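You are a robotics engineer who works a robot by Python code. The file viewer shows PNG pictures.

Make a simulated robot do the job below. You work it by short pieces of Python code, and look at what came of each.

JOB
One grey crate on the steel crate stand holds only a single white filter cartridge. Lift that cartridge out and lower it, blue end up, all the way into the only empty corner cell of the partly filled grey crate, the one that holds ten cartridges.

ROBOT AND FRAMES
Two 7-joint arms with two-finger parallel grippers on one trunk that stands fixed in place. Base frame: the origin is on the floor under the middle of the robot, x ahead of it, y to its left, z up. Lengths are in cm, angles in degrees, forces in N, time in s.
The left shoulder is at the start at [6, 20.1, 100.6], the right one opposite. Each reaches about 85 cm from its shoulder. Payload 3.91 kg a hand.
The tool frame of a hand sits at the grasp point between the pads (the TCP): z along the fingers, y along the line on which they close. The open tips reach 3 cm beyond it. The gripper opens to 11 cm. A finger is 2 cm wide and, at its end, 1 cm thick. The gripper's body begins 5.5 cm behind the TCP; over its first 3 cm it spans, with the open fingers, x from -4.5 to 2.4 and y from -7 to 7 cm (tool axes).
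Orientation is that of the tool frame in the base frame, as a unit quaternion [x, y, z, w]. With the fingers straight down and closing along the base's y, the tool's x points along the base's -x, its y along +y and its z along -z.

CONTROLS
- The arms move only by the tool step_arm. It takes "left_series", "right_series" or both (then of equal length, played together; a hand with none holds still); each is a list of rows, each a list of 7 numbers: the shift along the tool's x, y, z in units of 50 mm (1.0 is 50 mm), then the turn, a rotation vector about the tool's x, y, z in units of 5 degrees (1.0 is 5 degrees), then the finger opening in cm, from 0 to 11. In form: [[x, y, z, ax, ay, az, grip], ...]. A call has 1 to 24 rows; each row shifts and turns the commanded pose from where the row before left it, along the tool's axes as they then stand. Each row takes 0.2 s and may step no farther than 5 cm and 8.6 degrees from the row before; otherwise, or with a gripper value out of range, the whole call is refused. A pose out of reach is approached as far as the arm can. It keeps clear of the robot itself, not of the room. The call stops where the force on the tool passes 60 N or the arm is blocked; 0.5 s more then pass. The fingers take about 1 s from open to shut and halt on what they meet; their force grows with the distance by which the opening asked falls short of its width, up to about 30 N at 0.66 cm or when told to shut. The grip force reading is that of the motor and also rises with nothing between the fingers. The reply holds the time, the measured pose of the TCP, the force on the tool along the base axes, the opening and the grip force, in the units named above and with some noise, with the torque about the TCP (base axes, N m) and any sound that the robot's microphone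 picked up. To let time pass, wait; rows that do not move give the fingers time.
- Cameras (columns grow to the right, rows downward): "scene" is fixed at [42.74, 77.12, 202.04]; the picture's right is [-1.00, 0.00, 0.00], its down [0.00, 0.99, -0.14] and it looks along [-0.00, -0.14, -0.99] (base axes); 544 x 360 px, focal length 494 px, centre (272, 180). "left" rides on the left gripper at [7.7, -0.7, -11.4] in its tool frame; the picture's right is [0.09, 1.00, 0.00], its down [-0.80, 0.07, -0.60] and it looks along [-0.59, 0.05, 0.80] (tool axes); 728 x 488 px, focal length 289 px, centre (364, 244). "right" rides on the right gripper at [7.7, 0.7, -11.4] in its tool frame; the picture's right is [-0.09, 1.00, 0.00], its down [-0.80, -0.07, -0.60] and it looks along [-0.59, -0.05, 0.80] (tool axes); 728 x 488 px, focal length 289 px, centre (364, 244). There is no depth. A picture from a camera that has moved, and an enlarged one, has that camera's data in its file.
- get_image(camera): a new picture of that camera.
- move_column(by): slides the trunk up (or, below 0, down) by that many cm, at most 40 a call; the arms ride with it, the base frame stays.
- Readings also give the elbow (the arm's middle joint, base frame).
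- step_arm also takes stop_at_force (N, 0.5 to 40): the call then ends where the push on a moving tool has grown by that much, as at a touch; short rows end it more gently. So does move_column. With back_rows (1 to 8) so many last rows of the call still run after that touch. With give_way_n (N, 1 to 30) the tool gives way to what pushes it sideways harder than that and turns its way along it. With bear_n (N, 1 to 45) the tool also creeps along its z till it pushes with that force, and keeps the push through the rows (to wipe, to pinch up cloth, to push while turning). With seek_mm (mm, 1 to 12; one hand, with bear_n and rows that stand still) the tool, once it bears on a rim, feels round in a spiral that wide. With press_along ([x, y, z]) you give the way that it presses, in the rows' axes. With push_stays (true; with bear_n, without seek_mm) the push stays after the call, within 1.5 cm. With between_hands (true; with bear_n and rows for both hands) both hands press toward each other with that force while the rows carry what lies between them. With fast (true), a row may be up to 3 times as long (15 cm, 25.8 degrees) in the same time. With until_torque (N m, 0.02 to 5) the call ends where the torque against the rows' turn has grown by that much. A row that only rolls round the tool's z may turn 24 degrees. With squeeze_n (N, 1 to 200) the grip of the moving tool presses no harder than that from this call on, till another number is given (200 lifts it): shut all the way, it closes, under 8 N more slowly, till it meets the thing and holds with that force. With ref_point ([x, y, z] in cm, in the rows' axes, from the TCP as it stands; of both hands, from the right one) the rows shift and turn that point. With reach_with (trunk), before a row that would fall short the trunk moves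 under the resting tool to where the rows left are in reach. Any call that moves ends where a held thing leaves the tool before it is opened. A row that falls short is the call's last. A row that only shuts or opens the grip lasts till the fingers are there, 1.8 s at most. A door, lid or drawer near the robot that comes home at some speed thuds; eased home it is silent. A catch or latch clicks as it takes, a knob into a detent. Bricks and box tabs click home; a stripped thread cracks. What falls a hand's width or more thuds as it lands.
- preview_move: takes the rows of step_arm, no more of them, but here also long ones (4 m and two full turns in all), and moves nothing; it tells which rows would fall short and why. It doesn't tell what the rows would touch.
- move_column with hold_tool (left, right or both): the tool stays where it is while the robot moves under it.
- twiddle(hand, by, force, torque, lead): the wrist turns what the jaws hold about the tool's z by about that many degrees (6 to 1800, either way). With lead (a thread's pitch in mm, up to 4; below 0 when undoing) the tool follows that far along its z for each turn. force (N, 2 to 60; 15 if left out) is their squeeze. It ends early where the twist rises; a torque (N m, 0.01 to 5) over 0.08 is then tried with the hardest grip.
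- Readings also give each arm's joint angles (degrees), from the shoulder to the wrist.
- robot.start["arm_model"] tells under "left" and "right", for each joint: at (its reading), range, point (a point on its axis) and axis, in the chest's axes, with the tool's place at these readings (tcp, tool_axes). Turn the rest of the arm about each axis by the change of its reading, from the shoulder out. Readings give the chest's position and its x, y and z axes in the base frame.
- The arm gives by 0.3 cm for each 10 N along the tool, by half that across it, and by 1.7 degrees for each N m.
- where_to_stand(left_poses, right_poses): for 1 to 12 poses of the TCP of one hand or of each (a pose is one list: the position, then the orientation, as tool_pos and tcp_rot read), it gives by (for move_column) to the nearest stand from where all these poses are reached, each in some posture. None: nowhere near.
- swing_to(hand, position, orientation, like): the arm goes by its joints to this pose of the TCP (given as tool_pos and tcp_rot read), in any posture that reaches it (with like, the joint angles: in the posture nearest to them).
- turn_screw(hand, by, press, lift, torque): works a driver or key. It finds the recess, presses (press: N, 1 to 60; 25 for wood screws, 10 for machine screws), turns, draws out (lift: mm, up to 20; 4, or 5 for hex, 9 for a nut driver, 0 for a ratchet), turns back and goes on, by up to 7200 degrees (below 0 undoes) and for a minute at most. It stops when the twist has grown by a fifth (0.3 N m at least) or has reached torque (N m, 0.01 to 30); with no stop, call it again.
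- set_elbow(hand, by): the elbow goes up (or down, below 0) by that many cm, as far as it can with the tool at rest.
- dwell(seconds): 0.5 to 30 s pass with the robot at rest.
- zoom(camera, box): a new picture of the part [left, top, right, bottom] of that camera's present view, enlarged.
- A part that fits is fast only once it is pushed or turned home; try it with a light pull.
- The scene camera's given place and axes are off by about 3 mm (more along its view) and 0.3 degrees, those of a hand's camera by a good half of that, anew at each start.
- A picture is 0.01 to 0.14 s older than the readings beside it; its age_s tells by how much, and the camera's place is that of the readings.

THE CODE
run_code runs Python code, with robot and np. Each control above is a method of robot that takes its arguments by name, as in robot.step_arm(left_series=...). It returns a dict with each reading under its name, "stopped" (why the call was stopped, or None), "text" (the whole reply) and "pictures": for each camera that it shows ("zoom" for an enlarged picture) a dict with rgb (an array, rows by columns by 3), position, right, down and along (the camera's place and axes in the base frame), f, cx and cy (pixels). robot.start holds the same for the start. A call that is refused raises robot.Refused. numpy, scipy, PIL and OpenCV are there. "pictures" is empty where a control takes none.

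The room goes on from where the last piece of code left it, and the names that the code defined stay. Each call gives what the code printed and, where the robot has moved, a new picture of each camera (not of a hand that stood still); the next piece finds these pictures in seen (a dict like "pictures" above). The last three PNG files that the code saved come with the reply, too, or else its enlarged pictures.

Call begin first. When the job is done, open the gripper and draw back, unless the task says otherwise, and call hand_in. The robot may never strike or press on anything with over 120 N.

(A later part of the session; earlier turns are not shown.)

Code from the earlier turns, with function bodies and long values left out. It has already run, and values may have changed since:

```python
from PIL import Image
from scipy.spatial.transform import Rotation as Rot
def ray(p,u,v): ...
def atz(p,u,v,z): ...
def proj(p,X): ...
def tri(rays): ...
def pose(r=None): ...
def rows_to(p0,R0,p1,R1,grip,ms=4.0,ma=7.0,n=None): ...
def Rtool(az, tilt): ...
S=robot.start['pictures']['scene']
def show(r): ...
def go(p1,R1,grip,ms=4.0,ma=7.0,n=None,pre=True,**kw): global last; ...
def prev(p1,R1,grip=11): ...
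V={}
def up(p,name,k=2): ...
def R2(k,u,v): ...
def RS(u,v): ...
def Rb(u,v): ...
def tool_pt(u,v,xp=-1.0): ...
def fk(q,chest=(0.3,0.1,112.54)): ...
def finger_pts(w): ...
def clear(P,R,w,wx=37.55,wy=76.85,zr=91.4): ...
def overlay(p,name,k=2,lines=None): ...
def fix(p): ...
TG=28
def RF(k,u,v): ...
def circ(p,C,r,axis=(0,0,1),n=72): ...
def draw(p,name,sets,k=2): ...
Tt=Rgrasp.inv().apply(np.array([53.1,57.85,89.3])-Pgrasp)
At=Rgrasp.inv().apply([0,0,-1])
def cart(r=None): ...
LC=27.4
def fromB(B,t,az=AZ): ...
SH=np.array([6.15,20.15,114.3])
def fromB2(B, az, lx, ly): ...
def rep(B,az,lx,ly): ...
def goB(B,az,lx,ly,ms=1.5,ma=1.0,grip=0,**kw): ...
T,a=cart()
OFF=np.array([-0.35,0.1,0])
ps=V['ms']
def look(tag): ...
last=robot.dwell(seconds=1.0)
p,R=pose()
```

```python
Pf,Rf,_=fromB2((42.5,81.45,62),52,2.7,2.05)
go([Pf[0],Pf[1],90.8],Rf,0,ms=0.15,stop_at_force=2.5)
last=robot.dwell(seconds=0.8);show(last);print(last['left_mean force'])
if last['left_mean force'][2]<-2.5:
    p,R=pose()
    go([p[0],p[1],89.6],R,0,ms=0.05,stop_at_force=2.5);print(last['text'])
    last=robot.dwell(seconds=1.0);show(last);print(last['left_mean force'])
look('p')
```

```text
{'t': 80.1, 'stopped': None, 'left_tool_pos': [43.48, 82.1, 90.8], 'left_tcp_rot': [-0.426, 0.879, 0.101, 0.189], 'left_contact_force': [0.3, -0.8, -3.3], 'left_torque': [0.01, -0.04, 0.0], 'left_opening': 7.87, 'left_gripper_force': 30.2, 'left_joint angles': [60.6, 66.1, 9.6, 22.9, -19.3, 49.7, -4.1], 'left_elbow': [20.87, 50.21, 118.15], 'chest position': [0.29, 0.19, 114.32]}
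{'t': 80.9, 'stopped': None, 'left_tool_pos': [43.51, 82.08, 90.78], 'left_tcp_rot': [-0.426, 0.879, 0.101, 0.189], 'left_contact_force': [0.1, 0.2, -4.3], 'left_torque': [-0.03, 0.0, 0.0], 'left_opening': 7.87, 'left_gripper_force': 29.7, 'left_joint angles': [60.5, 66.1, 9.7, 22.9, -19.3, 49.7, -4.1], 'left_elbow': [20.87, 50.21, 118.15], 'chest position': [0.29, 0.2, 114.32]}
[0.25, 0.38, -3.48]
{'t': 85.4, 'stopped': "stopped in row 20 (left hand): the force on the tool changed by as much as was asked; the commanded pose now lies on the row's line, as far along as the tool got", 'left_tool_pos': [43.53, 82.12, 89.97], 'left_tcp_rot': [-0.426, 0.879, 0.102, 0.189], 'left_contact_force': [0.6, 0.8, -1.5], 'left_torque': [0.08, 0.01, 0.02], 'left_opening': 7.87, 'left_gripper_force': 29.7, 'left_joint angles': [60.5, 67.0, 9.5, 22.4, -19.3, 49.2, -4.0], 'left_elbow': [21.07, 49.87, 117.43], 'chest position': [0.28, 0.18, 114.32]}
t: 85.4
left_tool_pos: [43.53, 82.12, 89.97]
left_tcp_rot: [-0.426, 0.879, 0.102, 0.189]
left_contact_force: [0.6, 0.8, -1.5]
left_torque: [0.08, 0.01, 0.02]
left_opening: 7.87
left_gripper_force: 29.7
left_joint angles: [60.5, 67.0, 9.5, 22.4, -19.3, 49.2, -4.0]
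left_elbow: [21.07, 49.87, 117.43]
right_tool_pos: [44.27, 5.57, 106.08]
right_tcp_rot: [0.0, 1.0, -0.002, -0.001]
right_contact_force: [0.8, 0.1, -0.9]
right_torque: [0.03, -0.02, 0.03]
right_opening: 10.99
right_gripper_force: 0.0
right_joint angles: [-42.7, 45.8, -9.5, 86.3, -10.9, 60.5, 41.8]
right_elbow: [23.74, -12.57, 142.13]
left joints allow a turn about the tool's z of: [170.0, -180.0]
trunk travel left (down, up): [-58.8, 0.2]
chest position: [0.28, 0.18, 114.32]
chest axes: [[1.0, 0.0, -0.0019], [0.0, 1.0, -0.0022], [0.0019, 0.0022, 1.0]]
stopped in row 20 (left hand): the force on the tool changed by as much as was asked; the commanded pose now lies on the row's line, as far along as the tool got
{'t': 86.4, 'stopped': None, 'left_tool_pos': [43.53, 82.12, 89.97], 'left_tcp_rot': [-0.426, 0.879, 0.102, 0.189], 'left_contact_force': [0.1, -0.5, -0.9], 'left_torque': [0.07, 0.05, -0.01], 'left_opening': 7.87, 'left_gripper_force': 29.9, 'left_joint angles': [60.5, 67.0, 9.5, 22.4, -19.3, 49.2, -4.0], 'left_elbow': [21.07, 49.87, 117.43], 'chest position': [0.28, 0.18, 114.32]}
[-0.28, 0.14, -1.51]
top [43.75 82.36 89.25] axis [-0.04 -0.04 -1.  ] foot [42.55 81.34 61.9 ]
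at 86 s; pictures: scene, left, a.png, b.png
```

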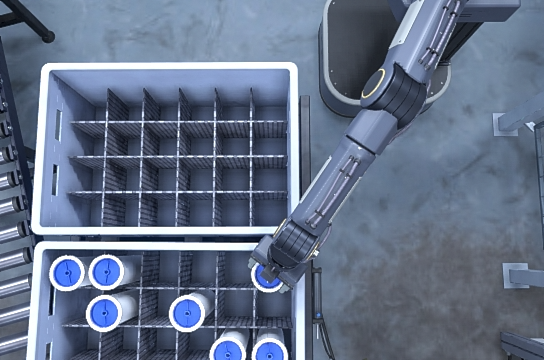

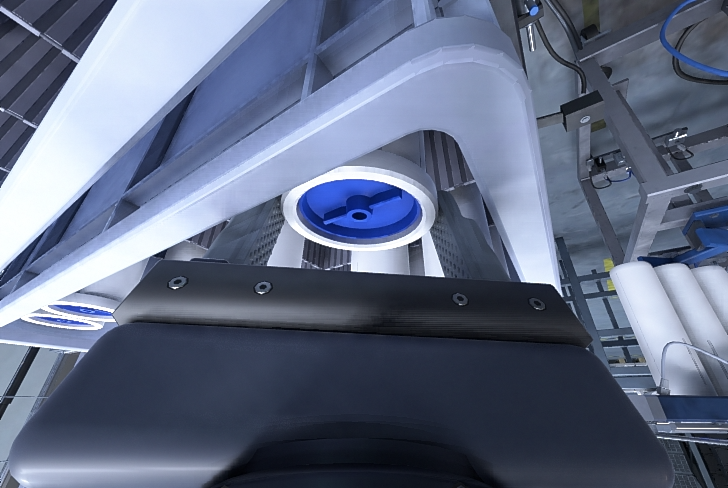

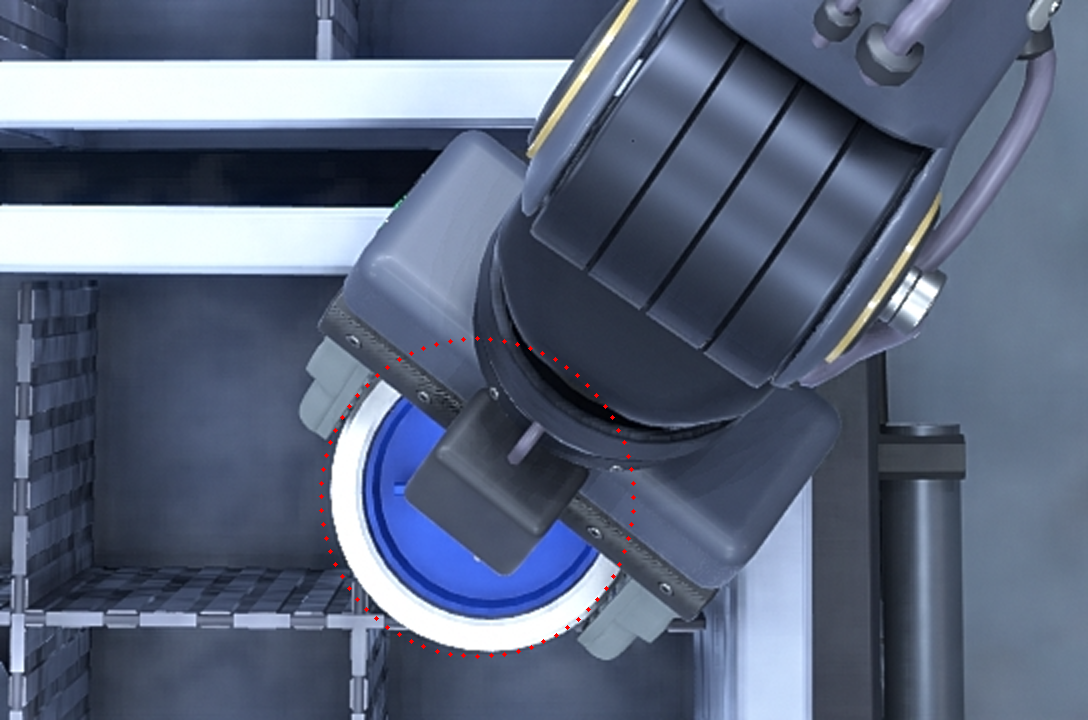

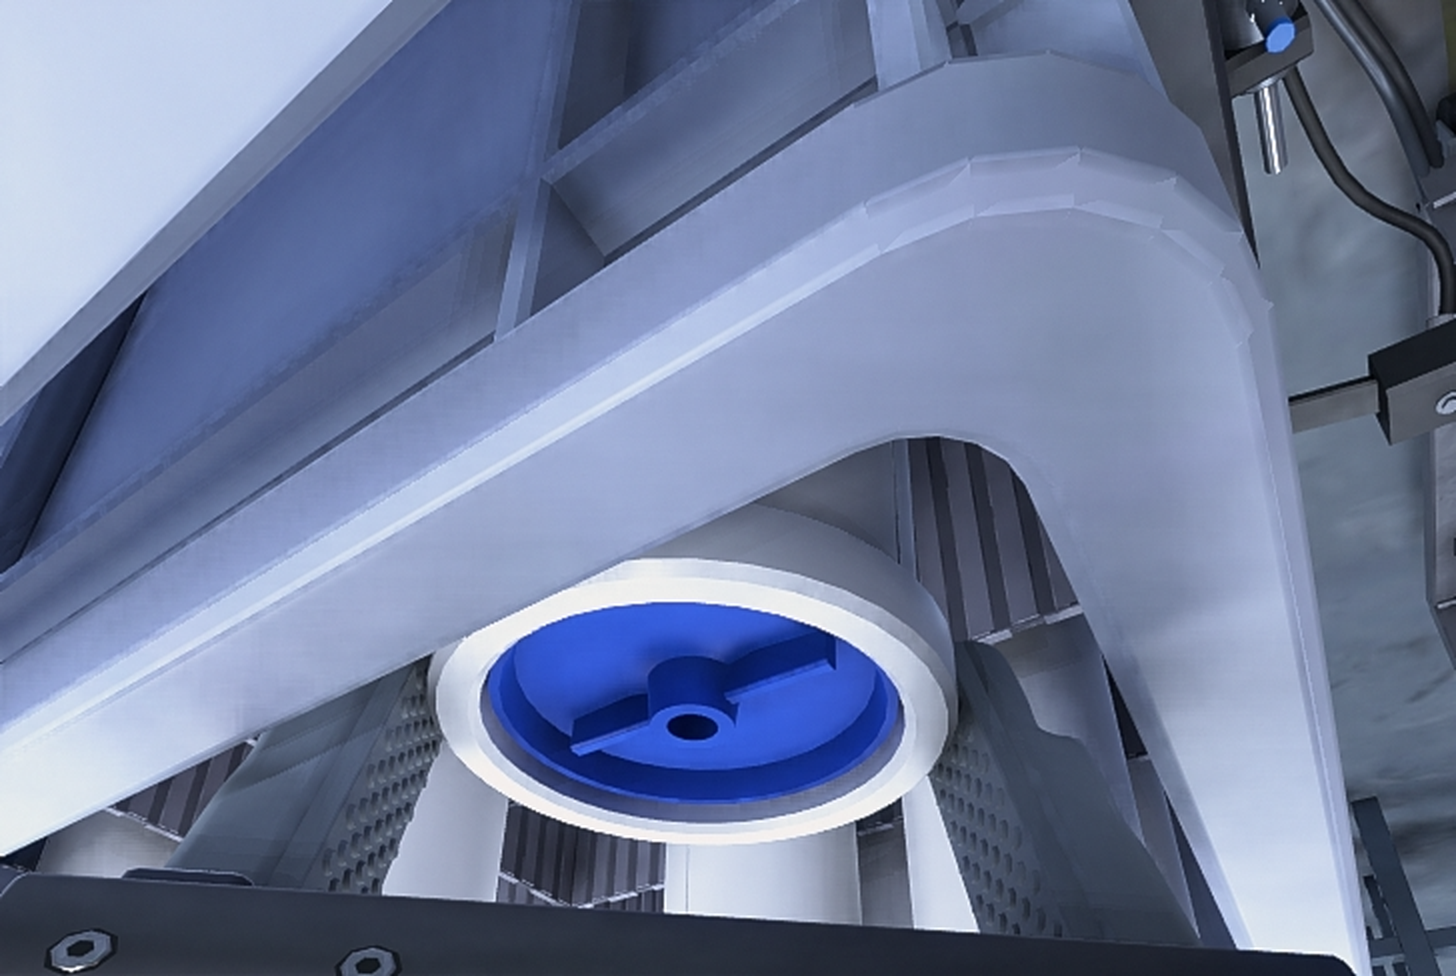

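```python
last=robot.step_arm(left_series=[[0,0,0,0,0,0,g] for g in (7.3,7.5,7.7,7.9,8.1,8.3,8.35,8.35,8.35)]);print(last['text'])
last=robot.dwell(seconds=2.0);show(last);print(last['left_mean force'])
look('q')
```

```text
t: 88.9
left_tool_pos: [43.53, 82.17, 90.12]
left_tcp_rot: [-0.427, 0.879, 0.102, 0.188]
left_contact_force: [-0.5, 1.4, -0.2]
left_mean force: [0.08, 1.35, 0.0]
left_torque: [0.0, 0.0, 0.02]
left_opening: 8.33
left_gripper_force: 0.1
left_joint angles: [60.5, 67.0, 9.4, 22.3, -19.3, 49.4, -3.9]
left_elbow: [21.07, 49.87, 117.43]
right_tool_pos: [44.26, 5.58, 106.09]
right_tcp_rot: [0.0, 1.0, -0.002, -0.001]
right_contact_force: [-0.3, 0.3, 0.1]
right_mean force: [-0.12, -0.1, 0.03]
right_torque: [0.01, -0.02, 0.03]
right_opening: 10.99
right_gripper_force: 0.0
right_joint angles: [-42.7, 45.8, -9.5, 86.3, -10.9, 60.6, 41.8]
right_elbow: [23.74, -12.57, 142.13]
left joints allow a turn about the tool's z of: [170.0, -180.0]
trunk travel left (down, up): [-58.8, 0.2]
chest position: [0.26, 0.19, 114.32]
chest axes: [[1.0, 0.0001, -0.0018], [-0.0001, 1.0, -0.0022], [0.0018, 0.0022, 1.0]]
{'t': 90.9, 'stopped': None, 'left_tool_pos': [43.54, 82.17, 90.12], 'left_tcp_rot': [-0.427, 0.879, 0.101, 0.188], 'left_contact_force': [-1.1, 2.2, 0.1], 'left_torque': [-0.04, -0.06, 0.02], 'left_opening': 8.33, 'left_gripper_force': 0.1, 'left_joint angles': [60.5, 67.0, 9.4, 22.3, -19.2, 49.4, -3.9], 'left_elbow': [21.07, 49.87, 117.43], 'chest position': [0.26, 0.19, 114.32]}
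[-1.28, 2.12, 0.04]
top [43.76 82.41 89.4 ] axis [-0.04 -0.04 -1.  ] foot [42.54 81.31 62.05]
at 91 s; pictures: scene, left, a.png, b.png
```

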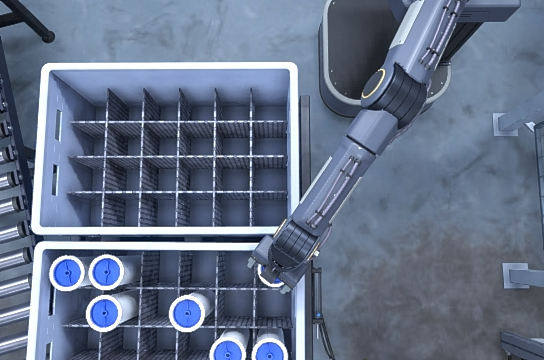

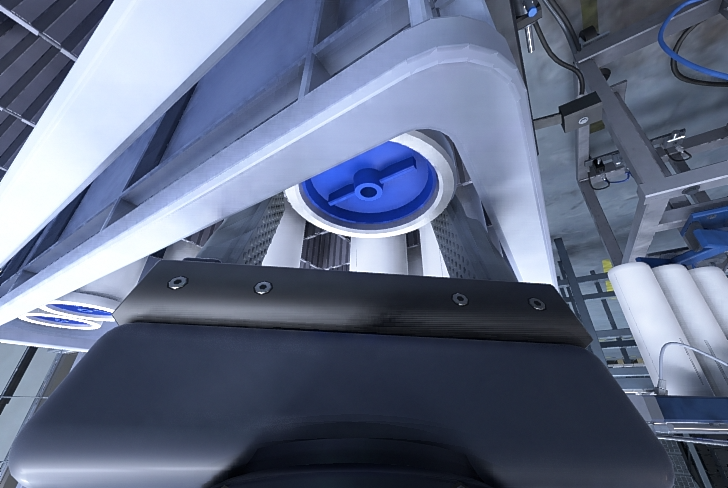

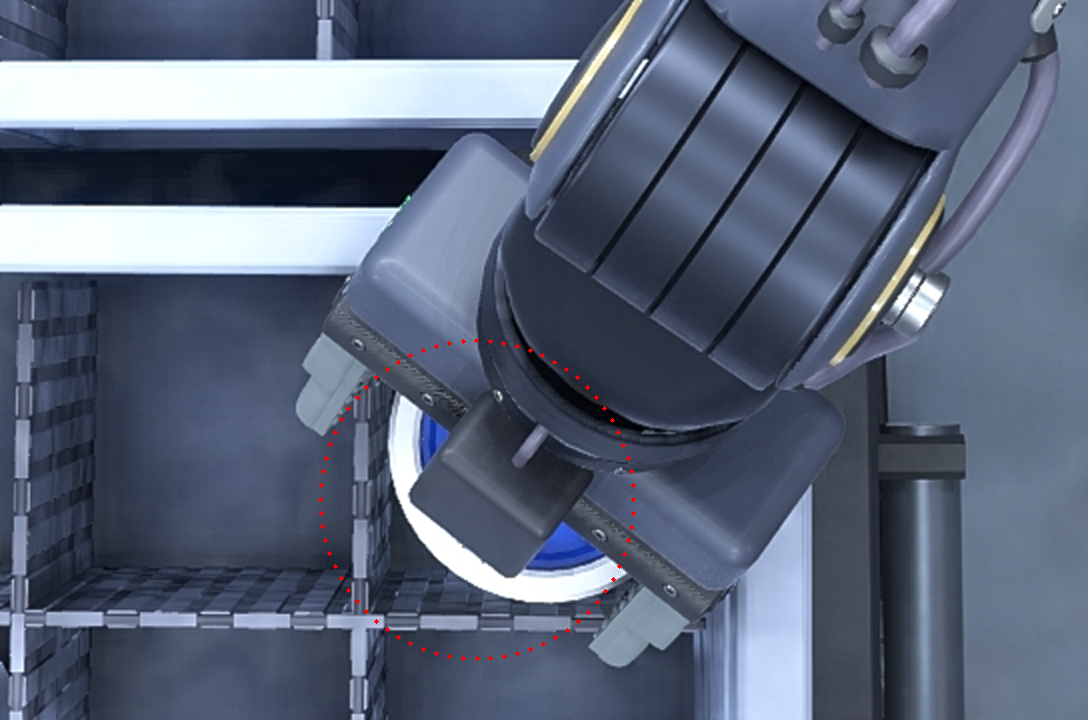

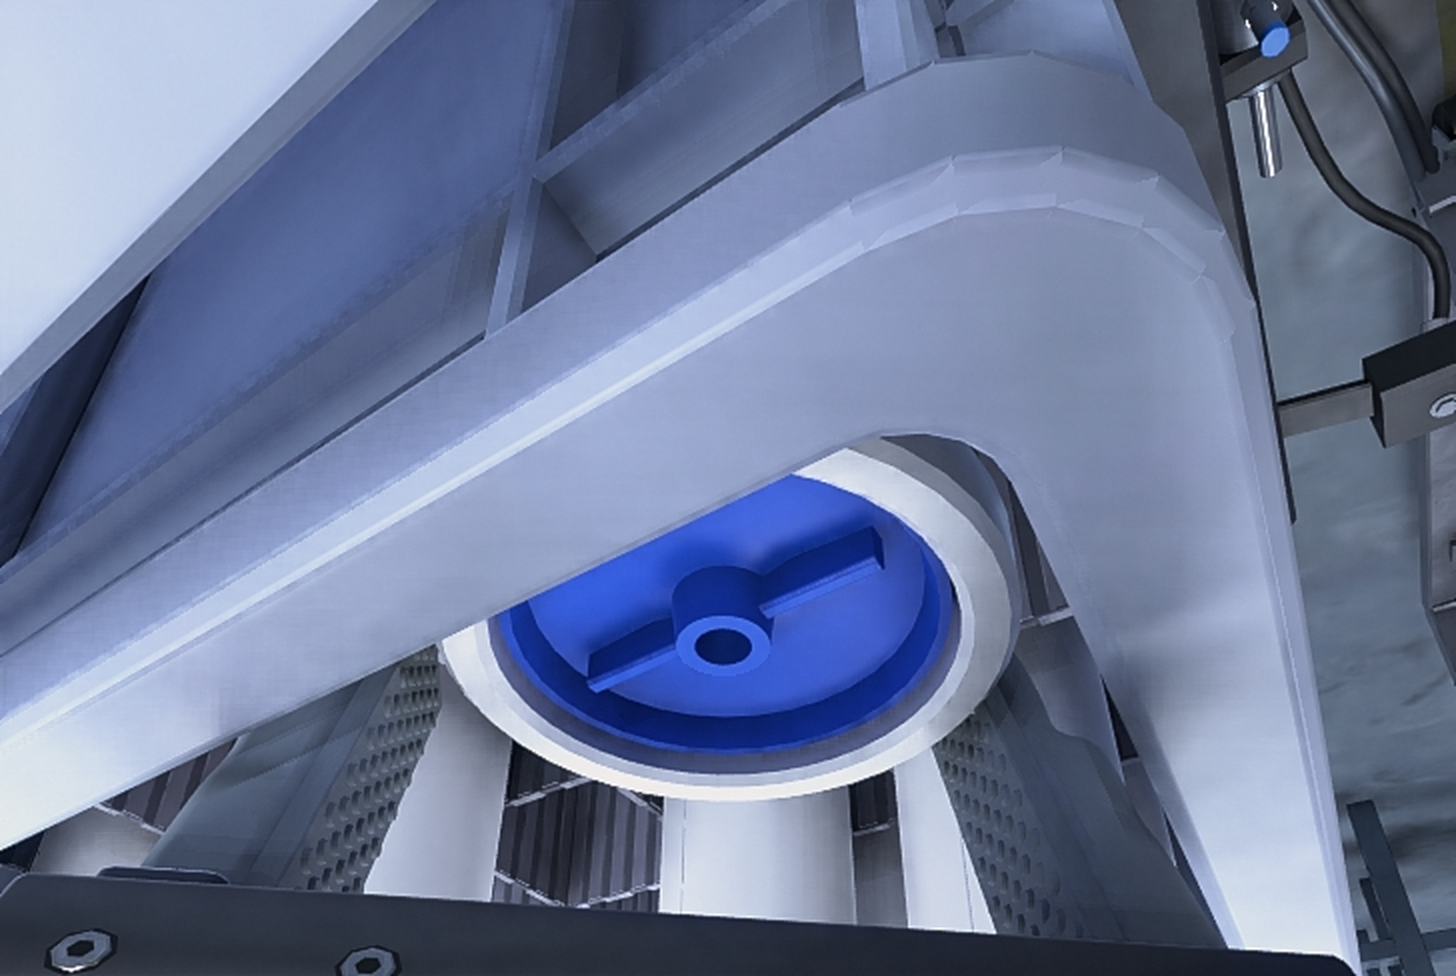

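```python
p,R=pose()
go(p+[-0.03,0.15,1.0],R,8.35,ms=0.15,stop_at_force=5)
if not last['stopped']:
    go(p+[-0.03,0.15,5.5],Rtool(52,26),8.35,ms=0.4,stop_at_force=5)
last=robot.dwell(seconds=1.0);show(last);print(last['left_mean force'])
```

```text
{'t': 92.6, 'stopped': None, 'left_tool_pos': [43.53, 82.23, 91.02], 'left_tcp_rot': [-0.427, 0.879, 0.101, 0.188], 'left_contact_force': [-0.3, 0.3, -1.4], 'left_torque': [-0.01, 0.01, 0.0], 'left_opening': 8.36, 'left_gripper_force': 0.1, 'left_joint angles': [60.4, 66.6, 9.5, 21.5, -19.1, 50.6, -4.2], 'left_elbow': [21.36, 50.15, 117.65], 'chest position': [0.27, 0.16, 114.32]}
{'t': 95.5, 'stopped': None, 'left_tool_pos': [43.45, 82.44, 95.52], 'left_tcp_rot': [-0.429, 0.876, 0.099, 0.198], 'left_contact_force': [-0.1, 0.2, -0.2], 'left_torque': [0.01, -0.03, -0.01], 'left_opening': 8.35, 'left_gripper_force': 0.0, 'left_joint angles': [60.4, 61.1, 9.9, 24.7, -18.2, 52.0, -4.2], 'left_elbow': [20.72, 50.1, 120.89], 'chest position': [0.27, 0.17, 114.32]}
{'t': 96.5, 'stopped': None, 'left_tool_pos': [43.44, 82.44, 95.51], 'left_tcp_rot': [-0.429, 0.876, 0.099, 0.198], 'left_contact_force': [0.9, 0.0, -0.5], 'left_torque': [-0.01, 0.0, 0.03], 'left_opening': 8.35, 'left_gripper_force': 0.1, 'left_joint angles': [60.4, 61.1, 9.9, 24.7, -18.2, 52.0, -4.2], 'left_elbow': [20.72, 50.1, 120.89], 'chest position': [0.27, 0.16, 114.32]}
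[0.04, -0.02, -0.33]
at 97 s; pictures: scene, left
```

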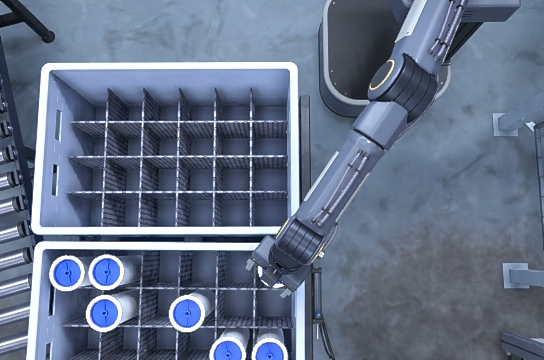

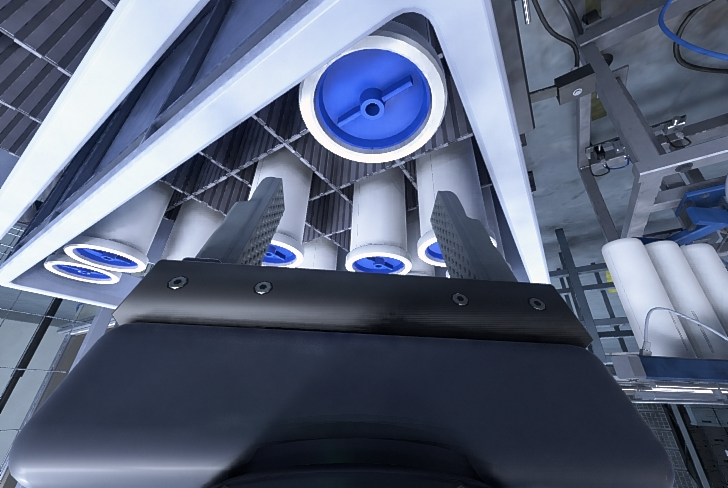

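```python
V['r']=seen['left']
go([40,77,106],Rtool(52,26),11,ms=2)
go([30,62,118],Rtool(48,30),11,ms=3)
last=robot.dwell(seconds=1.5);show(last)
V['tz']=robot.zoom(camera='left',box=[220,10,540,225])['pictures']['zoom']
V['ts']=robot.zoom(camera='scene',box=[190,220,325,310])['pictures']['zoom']
Image.fromarray(V['tz']['rgb'][::-1,::-1]).resize((1456,976),Image.LANCZOS).save('a.png');up(V['ts'],'b.png')
S2=robot.get_image(camera='scene')['pictures']['scene']
Image.fromarray(np.hstack([S['rgb'],S2['rgb'],np.clip(np.abs(S['rgb'].astype(int)-S2['rgb'])*2,0,255).astype('uint8')])).save('c.png')
```

```text
{'t': 98.4, 'stopped': None, 'left_tool_pos': [40.02, 76.72, 105.98], 'left_tcp_rot': [-0.427, 0.875, 0.101, 0.204], 'left_contact_force': [0.1, -0.7, -0.1], 'left_torque': [0.01, -0.04, 0.0], 'left_opening': 10.98, 'left_gripper_force': 0.0, 'left_joint angles': [60.8, 36.4, 8.5, 55.2, -17.8, 46.1, 0.6], 'left_elbow': [15.94, 45.86, 133.59], 'chest position': [0.25, 0.14, 114.32]}
{'t': 100.5, 'stopped': None, 'left_tool_pos': [29.83, 62.05, 118.19], 'left_tcp_rot': [-0.392, 0.883, 0.102, 0.237], 'left_contact_force': [0.3, 1.0, -0.3], 'left_torque': [0.03, 0.01, 0.02], 'left_opening': 10.98, 'left_gripper_force': 0.0, 'left_joint angles': [66.8, -2.3, 10.3, 95.3, -5.7, 40.6, -9.6], 'left_elbow': [5.48, 30.46, 146.51], 'chest position': [0.22, 0.13, 114.3]}
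{'t': 102.0, 'stopped': None, 'left_tool_pos': [29.82, 62.01, 118.19], 'left_tcp_rot': [-0.392, 0.883, 0.102, 0.237], 'left_contact_force': [-0.5, -0.2, -0.9], 'left_torque': [-0.01, -0.01, 0.02], 'left_opening': 10.98, 'left_gripper_force': 0.1, 'left_joint angles': [66.8, -2.3, 10.3, 95.4, -5.7, 40.6, -9.6], 'left_elbow': [5.48, 30.46, 146.51], 'chest position': [0.2, 0.1, 114.3]}
at 102 s; pictures: scene, left, a.png, b.png, c.png
```

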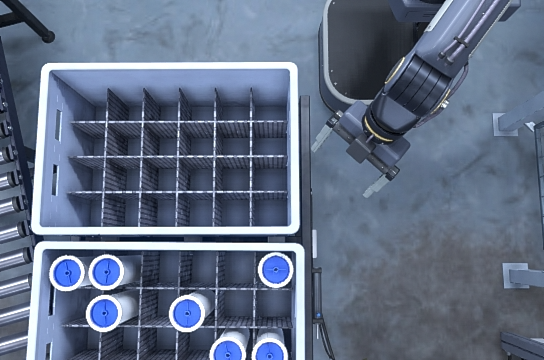

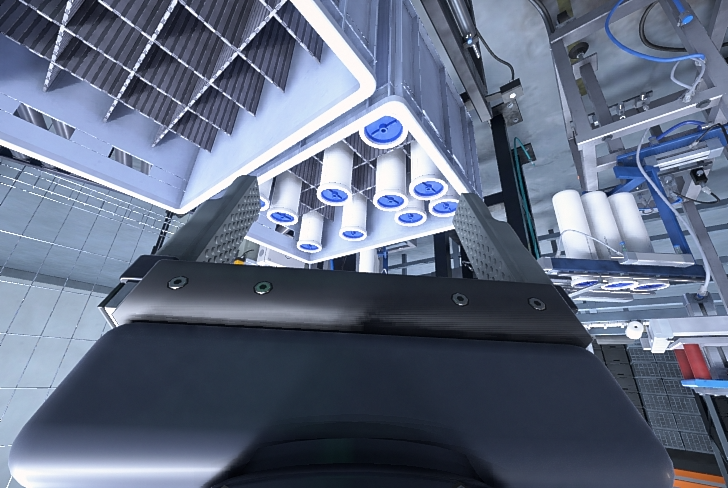

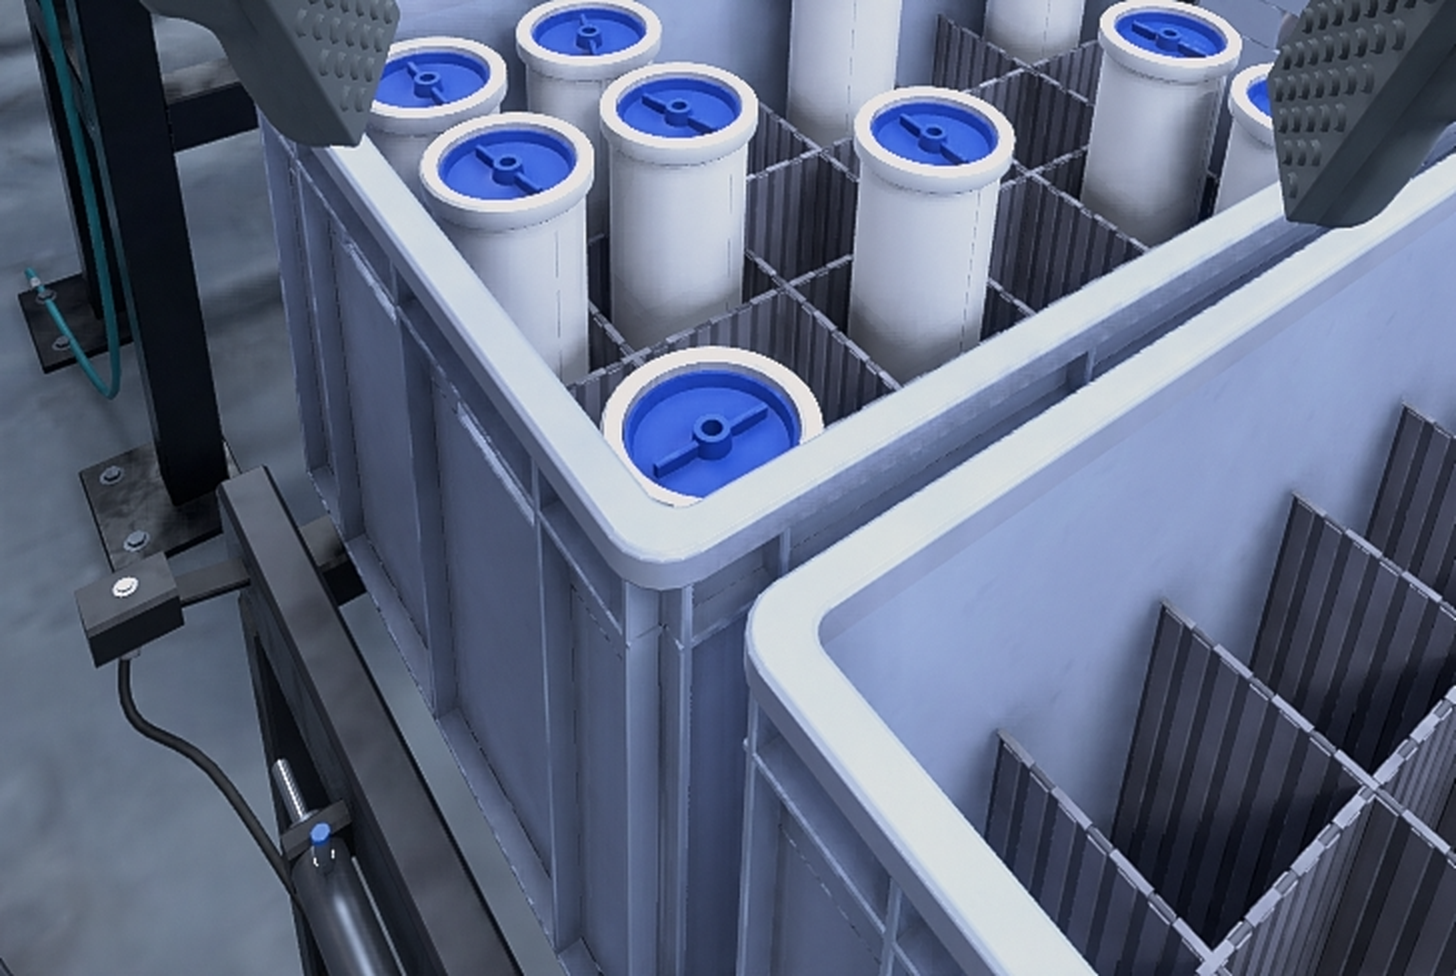

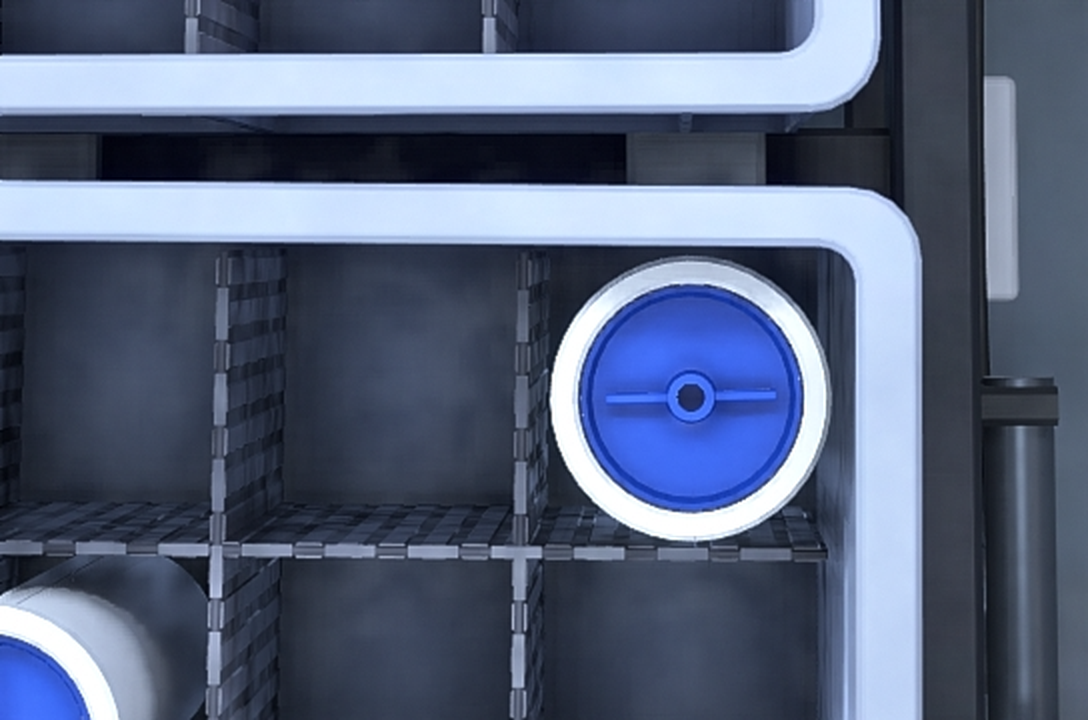

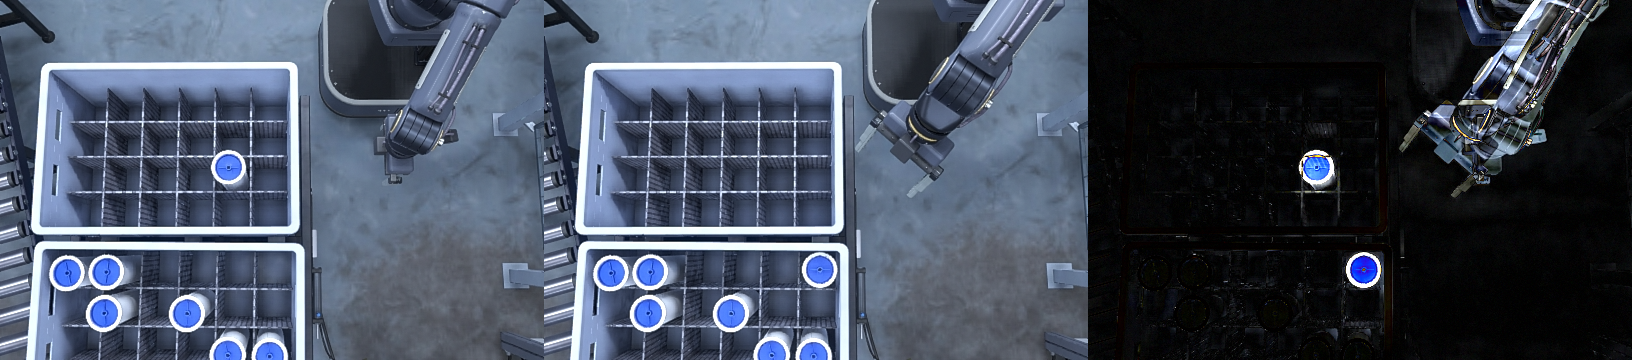

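```python
def Rt(u,v): return ray(fix(V['tz']),728-u/2,488-v/2)
print('placed',tri([Rt(713,428),R2('ts',691,397)]))
print('neighbour',tri([Rt(934,131),RS(561,939)]))
print('neighbour',tri([Rt(507,163),RS(809,1069)]))
print('neighbour',tri([Rt(679,106),RS(684,1065)]))
```

```text
placed (array([42.  , 81.03, 89.64]), [np.float64(0.14993293949385633), np.float64(0.14993293949387623)])
neighbour (array([61.59, 90.48, 89.67]), [np.float64(0.03687368795743065), np.float64(0.03687368795745571)])
neighbour (array([43.43, 99.74, 89.44]), [np.float64(0.13482084739729489), np.float64(0.1348208473972898)])
neighbour (array([52.54, 99.4 , 89.54]), [np.float64(0.14144771199633405), np.float64(0.1414477119963198)])
at 102 s; pictures: none, as the robot has not moved
```

Request:
hand_in()

```text
Handed in.
```

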